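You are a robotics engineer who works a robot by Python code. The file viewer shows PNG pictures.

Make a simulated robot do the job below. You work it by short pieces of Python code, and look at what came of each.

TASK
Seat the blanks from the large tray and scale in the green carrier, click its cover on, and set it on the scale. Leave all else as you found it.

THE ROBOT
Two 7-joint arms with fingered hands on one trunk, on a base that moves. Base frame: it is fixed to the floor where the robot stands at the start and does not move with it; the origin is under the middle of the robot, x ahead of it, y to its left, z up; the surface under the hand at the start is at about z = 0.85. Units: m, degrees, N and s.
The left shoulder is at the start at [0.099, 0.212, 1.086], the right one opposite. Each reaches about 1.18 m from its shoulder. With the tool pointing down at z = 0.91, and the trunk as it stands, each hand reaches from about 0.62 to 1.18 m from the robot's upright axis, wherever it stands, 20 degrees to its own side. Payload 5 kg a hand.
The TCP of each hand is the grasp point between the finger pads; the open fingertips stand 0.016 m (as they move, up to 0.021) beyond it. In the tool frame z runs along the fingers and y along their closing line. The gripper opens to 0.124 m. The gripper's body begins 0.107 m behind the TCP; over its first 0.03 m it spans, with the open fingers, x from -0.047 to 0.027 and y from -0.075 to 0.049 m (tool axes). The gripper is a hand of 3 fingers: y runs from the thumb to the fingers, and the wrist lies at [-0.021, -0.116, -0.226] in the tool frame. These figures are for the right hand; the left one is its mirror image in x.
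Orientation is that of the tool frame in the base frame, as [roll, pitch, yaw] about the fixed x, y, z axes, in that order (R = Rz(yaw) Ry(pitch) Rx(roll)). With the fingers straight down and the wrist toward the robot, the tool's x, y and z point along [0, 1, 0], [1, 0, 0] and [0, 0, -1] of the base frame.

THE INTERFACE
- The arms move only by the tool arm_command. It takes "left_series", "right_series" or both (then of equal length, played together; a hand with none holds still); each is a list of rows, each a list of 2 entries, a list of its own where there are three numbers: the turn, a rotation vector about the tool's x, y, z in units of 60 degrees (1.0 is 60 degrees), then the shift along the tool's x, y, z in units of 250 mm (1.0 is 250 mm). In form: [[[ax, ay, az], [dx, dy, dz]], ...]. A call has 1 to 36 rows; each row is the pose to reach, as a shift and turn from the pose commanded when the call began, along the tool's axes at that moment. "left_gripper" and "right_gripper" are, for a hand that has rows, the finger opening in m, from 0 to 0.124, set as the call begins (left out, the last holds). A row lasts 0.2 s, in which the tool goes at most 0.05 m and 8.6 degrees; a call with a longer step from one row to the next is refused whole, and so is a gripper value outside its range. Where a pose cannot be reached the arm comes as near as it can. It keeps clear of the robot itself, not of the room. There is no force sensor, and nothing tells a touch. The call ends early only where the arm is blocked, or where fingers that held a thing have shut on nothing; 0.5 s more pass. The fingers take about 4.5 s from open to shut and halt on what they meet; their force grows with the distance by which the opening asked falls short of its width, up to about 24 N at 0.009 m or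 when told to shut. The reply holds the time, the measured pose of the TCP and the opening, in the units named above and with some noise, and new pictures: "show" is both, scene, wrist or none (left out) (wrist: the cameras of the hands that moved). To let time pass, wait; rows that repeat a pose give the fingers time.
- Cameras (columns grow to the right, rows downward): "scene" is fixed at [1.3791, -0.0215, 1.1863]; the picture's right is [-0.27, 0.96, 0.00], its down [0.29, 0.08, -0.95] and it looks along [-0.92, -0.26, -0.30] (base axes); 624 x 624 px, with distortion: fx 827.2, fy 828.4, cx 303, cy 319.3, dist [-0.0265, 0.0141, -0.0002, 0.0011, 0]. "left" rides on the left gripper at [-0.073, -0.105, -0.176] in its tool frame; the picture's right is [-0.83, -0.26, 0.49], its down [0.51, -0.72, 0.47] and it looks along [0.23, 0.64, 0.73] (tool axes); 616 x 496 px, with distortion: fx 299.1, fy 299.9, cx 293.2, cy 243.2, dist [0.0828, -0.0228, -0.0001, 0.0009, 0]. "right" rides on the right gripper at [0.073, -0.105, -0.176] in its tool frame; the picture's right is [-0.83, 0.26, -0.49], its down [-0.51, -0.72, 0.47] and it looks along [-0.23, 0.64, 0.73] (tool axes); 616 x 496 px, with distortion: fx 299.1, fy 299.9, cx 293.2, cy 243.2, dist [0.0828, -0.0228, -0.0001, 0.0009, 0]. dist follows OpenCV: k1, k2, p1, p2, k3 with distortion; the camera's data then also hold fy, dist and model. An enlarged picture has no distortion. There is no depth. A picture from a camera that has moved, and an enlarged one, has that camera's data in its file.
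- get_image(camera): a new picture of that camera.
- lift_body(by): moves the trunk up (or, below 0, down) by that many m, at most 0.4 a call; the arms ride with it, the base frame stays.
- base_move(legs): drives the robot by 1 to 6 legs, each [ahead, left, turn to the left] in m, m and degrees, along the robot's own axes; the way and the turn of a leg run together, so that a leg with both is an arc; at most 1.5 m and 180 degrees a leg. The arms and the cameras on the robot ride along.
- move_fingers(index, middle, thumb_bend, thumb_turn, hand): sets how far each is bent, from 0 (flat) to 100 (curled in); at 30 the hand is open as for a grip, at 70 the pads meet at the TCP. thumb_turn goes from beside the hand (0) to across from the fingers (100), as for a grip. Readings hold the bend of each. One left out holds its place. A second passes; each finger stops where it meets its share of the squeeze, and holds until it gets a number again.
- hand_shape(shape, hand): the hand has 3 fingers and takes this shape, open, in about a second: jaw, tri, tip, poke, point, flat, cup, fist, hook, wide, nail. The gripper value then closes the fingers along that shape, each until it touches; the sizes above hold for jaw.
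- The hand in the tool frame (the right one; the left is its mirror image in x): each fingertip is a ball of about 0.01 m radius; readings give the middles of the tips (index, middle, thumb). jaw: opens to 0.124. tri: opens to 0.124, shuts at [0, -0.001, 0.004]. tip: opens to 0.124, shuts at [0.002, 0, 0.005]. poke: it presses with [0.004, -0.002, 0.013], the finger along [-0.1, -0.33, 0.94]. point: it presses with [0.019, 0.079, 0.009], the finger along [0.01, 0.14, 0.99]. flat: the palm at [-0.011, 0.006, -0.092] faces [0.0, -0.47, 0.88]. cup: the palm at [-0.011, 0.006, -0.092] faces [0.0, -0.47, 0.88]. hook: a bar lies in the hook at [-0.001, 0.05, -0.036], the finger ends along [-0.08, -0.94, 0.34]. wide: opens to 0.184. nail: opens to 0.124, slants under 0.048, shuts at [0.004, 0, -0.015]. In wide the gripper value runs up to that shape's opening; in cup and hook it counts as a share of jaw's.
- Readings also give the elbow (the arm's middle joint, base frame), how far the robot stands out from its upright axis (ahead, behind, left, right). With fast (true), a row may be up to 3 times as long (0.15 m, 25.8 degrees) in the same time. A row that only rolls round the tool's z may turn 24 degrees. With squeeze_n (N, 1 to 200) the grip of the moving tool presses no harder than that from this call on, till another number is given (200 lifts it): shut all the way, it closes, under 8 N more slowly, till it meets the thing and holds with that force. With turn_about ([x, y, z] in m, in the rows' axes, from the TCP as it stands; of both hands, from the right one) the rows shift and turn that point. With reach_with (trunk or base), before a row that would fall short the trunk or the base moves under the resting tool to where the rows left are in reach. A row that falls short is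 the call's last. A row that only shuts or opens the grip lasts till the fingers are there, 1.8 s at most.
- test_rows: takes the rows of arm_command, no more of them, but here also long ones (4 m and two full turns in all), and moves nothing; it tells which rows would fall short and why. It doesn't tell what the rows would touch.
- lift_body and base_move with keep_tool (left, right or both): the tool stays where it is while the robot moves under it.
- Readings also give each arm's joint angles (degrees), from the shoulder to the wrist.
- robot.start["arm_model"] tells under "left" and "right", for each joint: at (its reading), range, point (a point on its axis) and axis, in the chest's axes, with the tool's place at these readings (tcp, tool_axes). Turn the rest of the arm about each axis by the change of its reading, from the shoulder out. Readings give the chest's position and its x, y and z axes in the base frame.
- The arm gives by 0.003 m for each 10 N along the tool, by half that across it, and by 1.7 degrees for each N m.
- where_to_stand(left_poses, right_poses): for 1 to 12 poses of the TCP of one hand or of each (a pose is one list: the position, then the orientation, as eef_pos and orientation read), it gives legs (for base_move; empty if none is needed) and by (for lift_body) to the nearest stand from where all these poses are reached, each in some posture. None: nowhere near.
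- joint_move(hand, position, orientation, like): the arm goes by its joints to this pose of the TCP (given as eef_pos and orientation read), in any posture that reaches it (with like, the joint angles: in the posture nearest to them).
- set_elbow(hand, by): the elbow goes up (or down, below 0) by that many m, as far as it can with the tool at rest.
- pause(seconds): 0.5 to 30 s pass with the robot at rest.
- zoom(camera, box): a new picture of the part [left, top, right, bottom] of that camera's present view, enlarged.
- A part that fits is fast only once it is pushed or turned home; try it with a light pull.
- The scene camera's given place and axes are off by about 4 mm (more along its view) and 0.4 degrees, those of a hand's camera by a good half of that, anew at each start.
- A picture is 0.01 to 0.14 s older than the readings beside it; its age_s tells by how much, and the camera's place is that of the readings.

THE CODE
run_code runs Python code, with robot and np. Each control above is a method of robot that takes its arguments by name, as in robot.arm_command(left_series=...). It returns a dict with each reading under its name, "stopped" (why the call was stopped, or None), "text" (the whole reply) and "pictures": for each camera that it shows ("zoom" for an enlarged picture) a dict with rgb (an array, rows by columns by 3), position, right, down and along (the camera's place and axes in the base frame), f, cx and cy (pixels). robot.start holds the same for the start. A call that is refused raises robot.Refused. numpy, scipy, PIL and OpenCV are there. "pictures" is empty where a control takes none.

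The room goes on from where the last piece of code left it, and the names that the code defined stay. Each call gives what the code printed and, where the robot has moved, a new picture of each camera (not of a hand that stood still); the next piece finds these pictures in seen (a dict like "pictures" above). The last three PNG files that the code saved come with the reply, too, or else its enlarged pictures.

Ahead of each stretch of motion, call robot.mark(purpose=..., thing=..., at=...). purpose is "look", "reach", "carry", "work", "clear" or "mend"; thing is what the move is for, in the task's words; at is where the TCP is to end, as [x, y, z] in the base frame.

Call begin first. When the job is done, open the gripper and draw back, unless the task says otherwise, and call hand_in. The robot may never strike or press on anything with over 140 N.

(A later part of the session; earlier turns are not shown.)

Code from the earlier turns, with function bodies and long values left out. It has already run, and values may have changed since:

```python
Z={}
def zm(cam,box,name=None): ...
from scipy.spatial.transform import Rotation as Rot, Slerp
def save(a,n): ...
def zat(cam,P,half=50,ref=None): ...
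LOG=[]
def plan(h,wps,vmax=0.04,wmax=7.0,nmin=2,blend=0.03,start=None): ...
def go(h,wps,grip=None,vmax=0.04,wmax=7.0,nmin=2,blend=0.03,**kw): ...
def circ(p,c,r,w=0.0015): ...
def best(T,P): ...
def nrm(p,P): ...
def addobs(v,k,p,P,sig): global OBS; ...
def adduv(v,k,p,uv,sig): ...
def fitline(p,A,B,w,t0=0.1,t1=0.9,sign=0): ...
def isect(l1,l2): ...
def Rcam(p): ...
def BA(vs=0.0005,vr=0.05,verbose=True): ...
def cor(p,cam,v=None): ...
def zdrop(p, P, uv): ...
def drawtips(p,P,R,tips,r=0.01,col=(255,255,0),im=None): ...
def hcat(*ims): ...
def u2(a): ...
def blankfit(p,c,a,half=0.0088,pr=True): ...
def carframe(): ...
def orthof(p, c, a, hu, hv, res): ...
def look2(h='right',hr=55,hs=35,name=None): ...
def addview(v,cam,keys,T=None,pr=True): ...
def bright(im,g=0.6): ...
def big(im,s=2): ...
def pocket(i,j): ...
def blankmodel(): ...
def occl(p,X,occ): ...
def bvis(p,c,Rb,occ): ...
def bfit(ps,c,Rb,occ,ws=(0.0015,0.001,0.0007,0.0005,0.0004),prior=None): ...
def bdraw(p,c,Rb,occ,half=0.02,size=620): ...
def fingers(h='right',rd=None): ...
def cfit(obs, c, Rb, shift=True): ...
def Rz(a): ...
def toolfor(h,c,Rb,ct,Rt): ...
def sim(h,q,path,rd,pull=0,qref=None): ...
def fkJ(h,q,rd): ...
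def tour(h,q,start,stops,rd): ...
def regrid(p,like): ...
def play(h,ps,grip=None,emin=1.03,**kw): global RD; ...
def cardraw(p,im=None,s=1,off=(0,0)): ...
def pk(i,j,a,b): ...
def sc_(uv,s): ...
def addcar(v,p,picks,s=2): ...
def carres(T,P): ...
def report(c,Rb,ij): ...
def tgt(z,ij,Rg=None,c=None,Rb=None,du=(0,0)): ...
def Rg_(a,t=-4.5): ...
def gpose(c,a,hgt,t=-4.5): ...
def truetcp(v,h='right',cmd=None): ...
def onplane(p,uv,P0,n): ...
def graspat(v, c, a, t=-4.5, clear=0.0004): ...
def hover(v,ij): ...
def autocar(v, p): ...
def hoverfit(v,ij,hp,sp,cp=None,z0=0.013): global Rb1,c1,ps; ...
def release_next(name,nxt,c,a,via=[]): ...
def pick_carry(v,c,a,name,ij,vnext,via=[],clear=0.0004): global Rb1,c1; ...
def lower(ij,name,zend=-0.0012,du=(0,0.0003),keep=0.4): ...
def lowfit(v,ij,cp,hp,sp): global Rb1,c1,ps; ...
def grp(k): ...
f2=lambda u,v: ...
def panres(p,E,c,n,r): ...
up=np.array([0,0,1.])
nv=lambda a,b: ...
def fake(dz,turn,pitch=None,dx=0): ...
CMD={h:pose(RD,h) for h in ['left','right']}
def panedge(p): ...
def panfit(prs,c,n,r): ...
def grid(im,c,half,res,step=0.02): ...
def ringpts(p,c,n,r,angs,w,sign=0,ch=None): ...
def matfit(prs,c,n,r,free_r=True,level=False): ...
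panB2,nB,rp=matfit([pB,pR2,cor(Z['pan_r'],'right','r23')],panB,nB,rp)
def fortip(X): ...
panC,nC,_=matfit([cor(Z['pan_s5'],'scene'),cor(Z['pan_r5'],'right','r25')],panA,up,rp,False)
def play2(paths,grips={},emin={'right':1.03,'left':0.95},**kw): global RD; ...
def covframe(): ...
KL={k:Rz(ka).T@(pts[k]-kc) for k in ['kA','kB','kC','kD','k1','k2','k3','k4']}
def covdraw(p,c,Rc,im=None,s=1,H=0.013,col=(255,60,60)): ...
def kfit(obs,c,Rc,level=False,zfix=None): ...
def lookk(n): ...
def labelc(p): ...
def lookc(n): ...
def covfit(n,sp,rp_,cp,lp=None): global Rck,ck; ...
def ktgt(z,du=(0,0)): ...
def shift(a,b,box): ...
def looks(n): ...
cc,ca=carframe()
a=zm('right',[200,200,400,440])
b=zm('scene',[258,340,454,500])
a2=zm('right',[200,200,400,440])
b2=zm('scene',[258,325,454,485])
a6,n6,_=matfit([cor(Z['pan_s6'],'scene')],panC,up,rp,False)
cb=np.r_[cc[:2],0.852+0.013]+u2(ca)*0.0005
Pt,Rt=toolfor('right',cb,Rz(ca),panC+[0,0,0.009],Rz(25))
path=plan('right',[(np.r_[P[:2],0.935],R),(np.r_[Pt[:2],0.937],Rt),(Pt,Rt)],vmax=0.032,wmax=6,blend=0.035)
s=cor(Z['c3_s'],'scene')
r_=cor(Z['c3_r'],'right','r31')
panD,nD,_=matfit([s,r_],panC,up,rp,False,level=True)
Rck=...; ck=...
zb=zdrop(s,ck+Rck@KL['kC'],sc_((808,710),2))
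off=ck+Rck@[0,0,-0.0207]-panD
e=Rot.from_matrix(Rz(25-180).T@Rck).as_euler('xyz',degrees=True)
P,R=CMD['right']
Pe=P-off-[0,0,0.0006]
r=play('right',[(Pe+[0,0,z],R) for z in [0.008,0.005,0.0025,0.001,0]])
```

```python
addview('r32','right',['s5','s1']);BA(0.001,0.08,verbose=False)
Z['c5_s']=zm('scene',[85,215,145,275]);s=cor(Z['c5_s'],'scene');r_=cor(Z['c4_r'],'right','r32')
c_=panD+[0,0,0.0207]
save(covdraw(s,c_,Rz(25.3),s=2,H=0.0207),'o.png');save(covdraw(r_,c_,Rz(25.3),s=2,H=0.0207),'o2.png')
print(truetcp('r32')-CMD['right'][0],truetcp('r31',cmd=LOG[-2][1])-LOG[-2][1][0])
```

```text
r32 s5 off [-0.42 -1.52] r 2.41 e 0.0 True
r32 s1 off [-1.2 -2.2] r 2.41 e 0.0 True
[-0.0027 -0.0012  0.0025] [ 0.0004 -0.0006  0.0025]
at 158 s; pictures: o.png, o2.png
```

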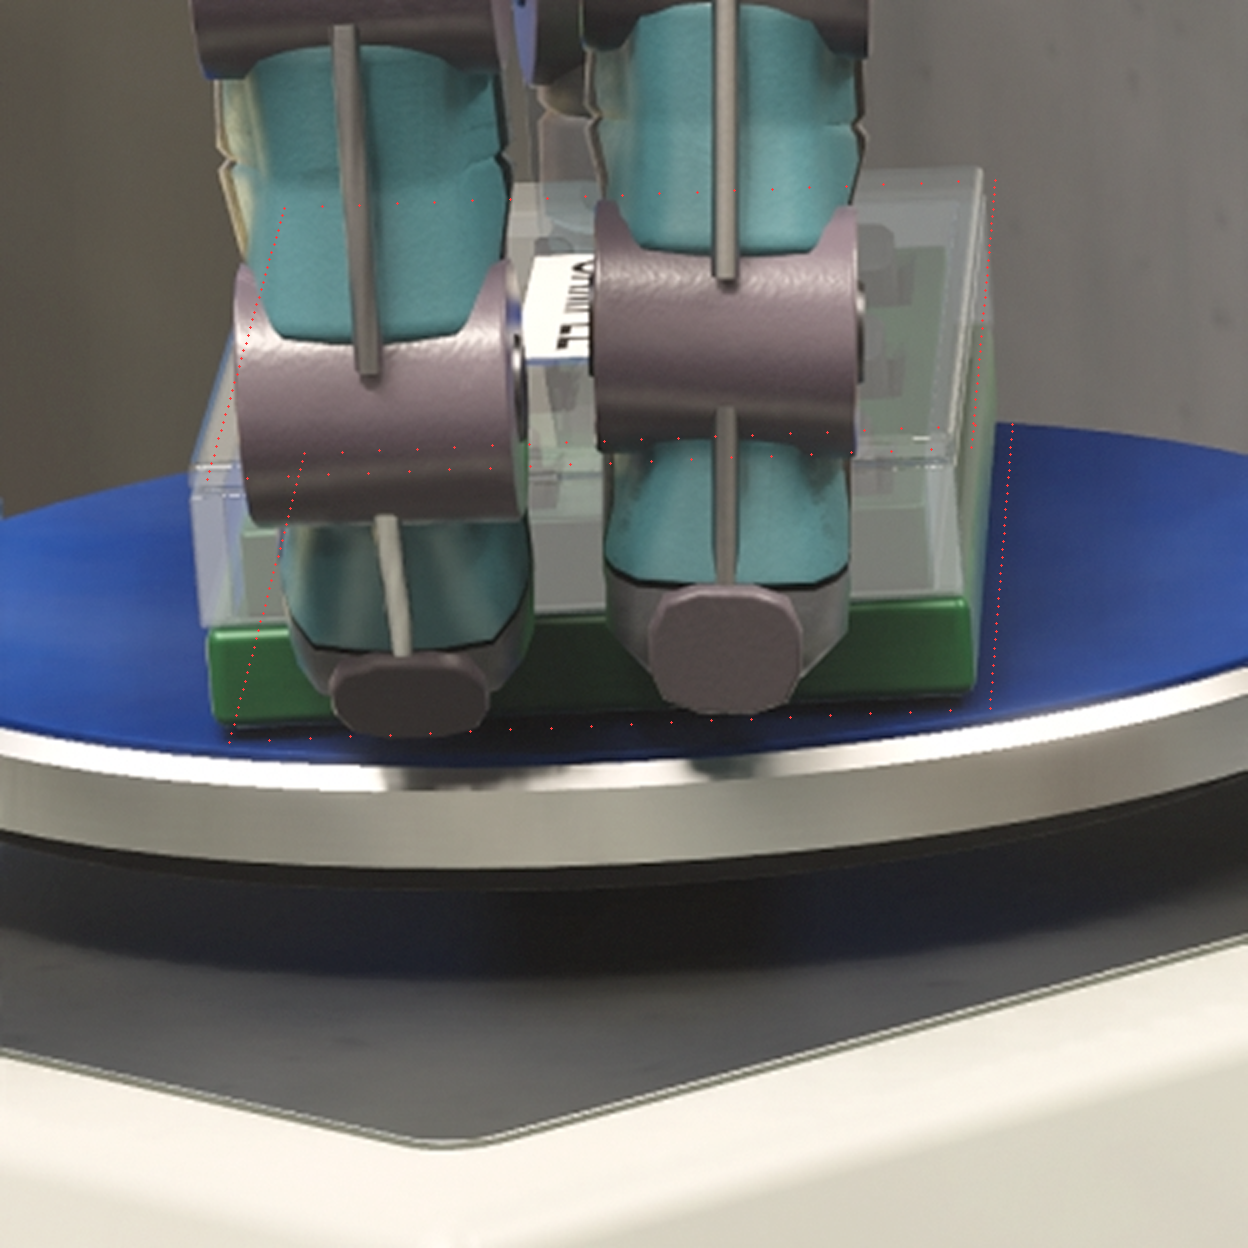

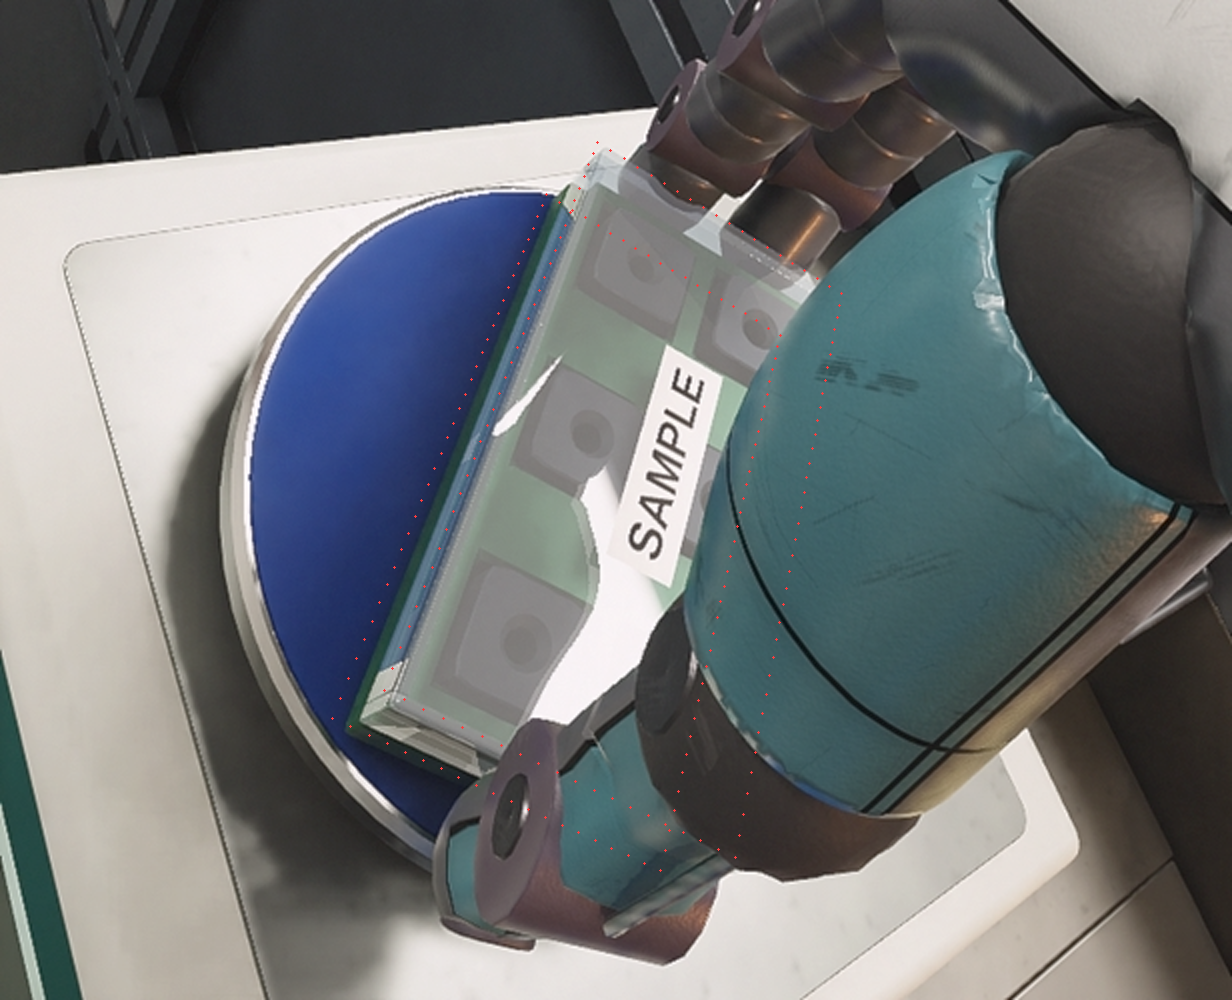

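```python
P,R=CMD['right'];Pe=P+[0.02,0.03,0.16]
robot.mark(purpose='clear',thing='green carrier on the scale',at=list(map(float,Pe)))
r=play('right',[(P,R)],grip=0.124)
assert r['right_fingertips'][0][1]>0.067 and r['right_fingertips'][2][1]<-0.067
r=go('right',[(P+[0,0,0.08],R),(Pe,R)],vmax=0.03,blend=0.03)
Z['f_s']=zm('scene',[65,185,170,285]);Z['f_r']=zat('right',panD+[0,0,0.015],75)
save(big(Z['f_s']['rgb'],1.6),'o.png');save(big(bright(Z['f_r']['rgb'],.8),1.8),'o2.png')
```

```text
t 160.1 stop None | right [0.1528, -0.682, 0.8921] [179.4, 0.3, 115.3] grip 0.1229 bend [31.0, 30.0, 30.0, 97.0] 
  tips [[0.0086, 0.0693, 0.0044], [-0.0161, 0.0716, 0.0048], [0.0, -0.0721, 0.0024]] 
  q [91.2, 118.3, -91.7, 103.4, 140.1, -48.9, -83.0] elbow [-0.2591, -0.5076, 1.3132] cmd [ 0.1519 -0.6812  0.8912] chest [0.0654, 0.0737, 1.2385]
  rows 1 pred q [ 90.9 118.1 -91.5 103.5 139.9 -48.6 -82.4]
t 162.3 stop None | right [0.1712, -0.6524, 1.0514] [179.5, -0.1, 115.2] grip 0.1229 bend [31.0, 30.0, 30.0, 97.0] 
  tips [[0.0086, 0.0693, 0.0044], [-0.0161, 0.0716, 0.0048], [0.0, -0.0721, 0.0024]] 
  q [88.2, 124.8, -72.1, 109.2, 138.8, -59.8, -68.4] elbow [-0.2835, -0.4747, 1.3601] cmd [ 0.1719 -0.6512  1.0512] chest [0.0653, 0.0737, 1.2385]
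  rows 8 pred q [ 87.4 125.  -71.9 109.7 139.1 -58.9 -68.4]
at 163 s; pictures: scene, right, o.png, o2.png
```

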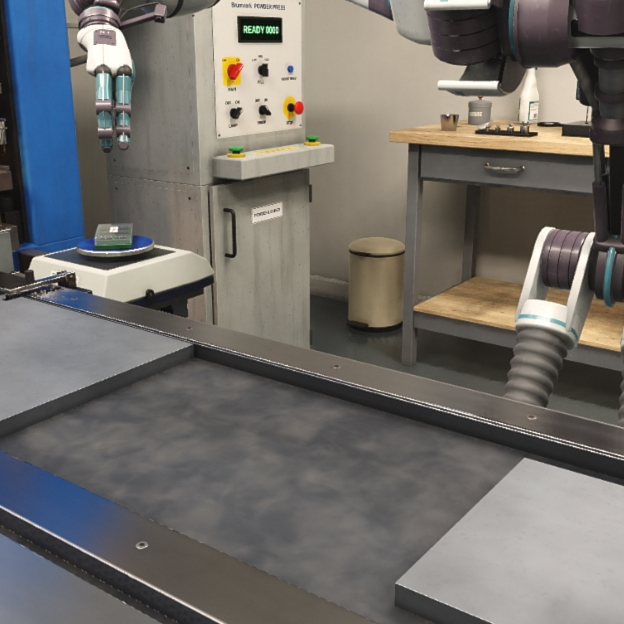

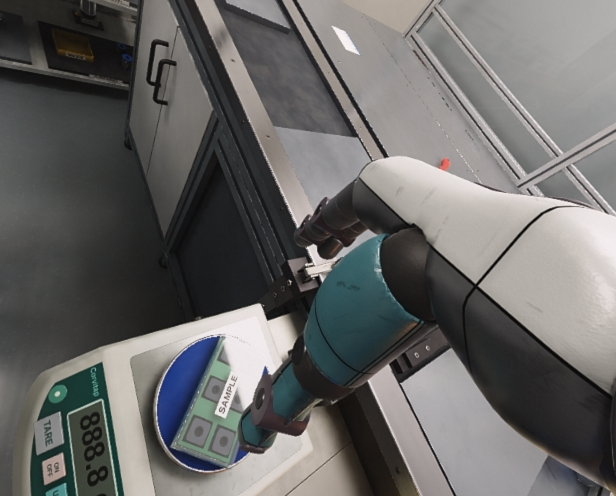

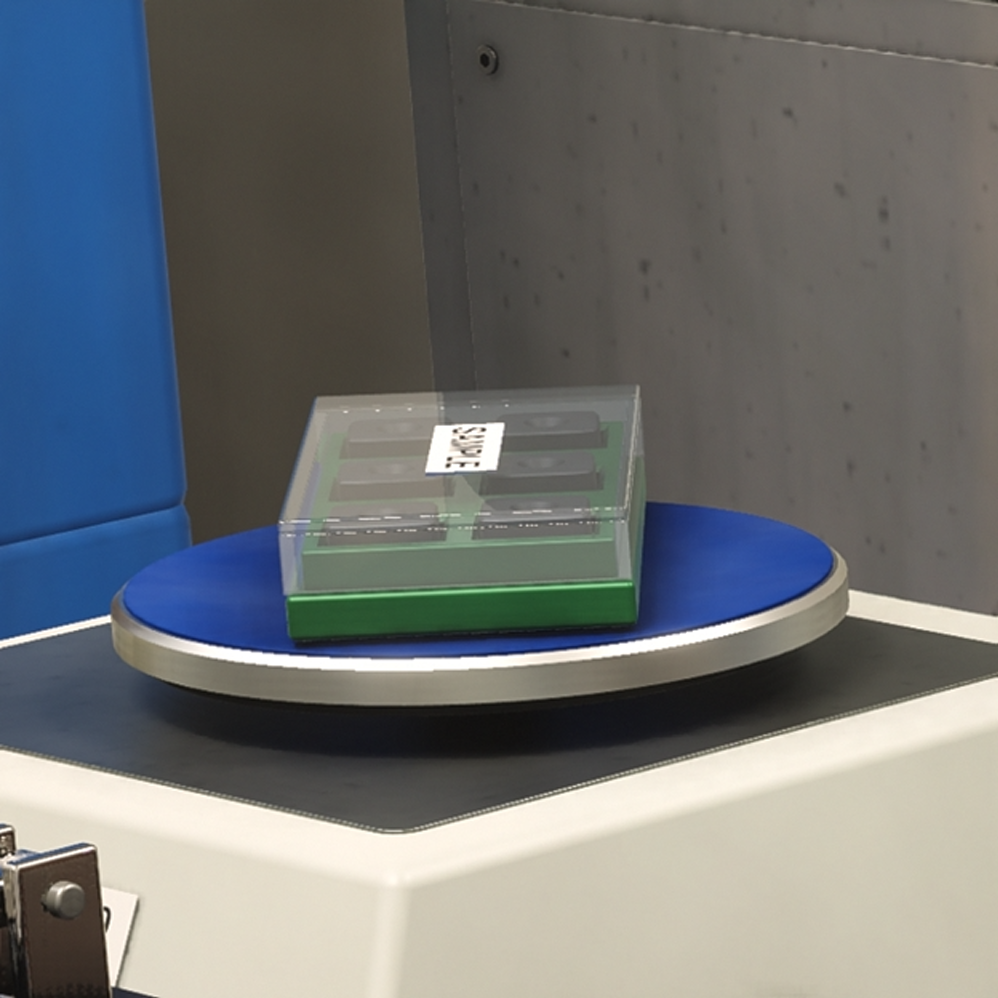

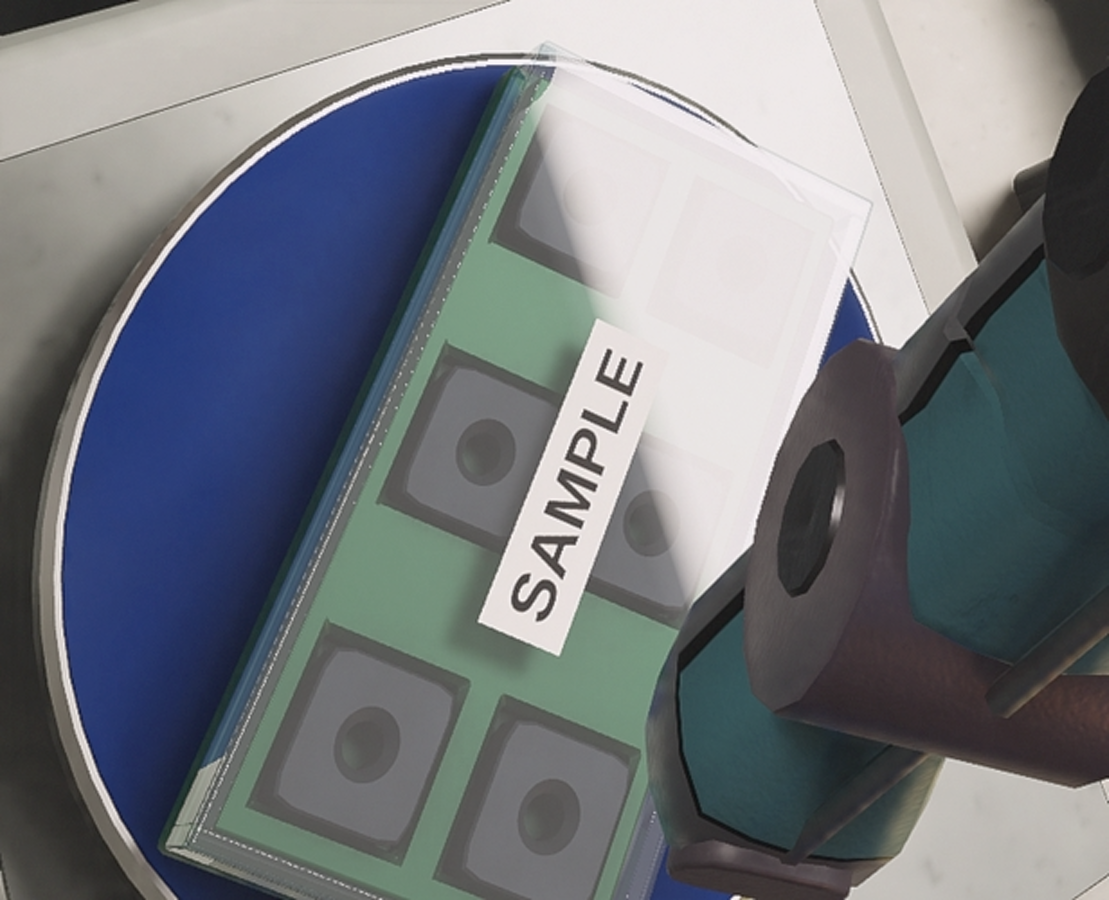

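Request:
hand_in()

```text
Handed in.
```

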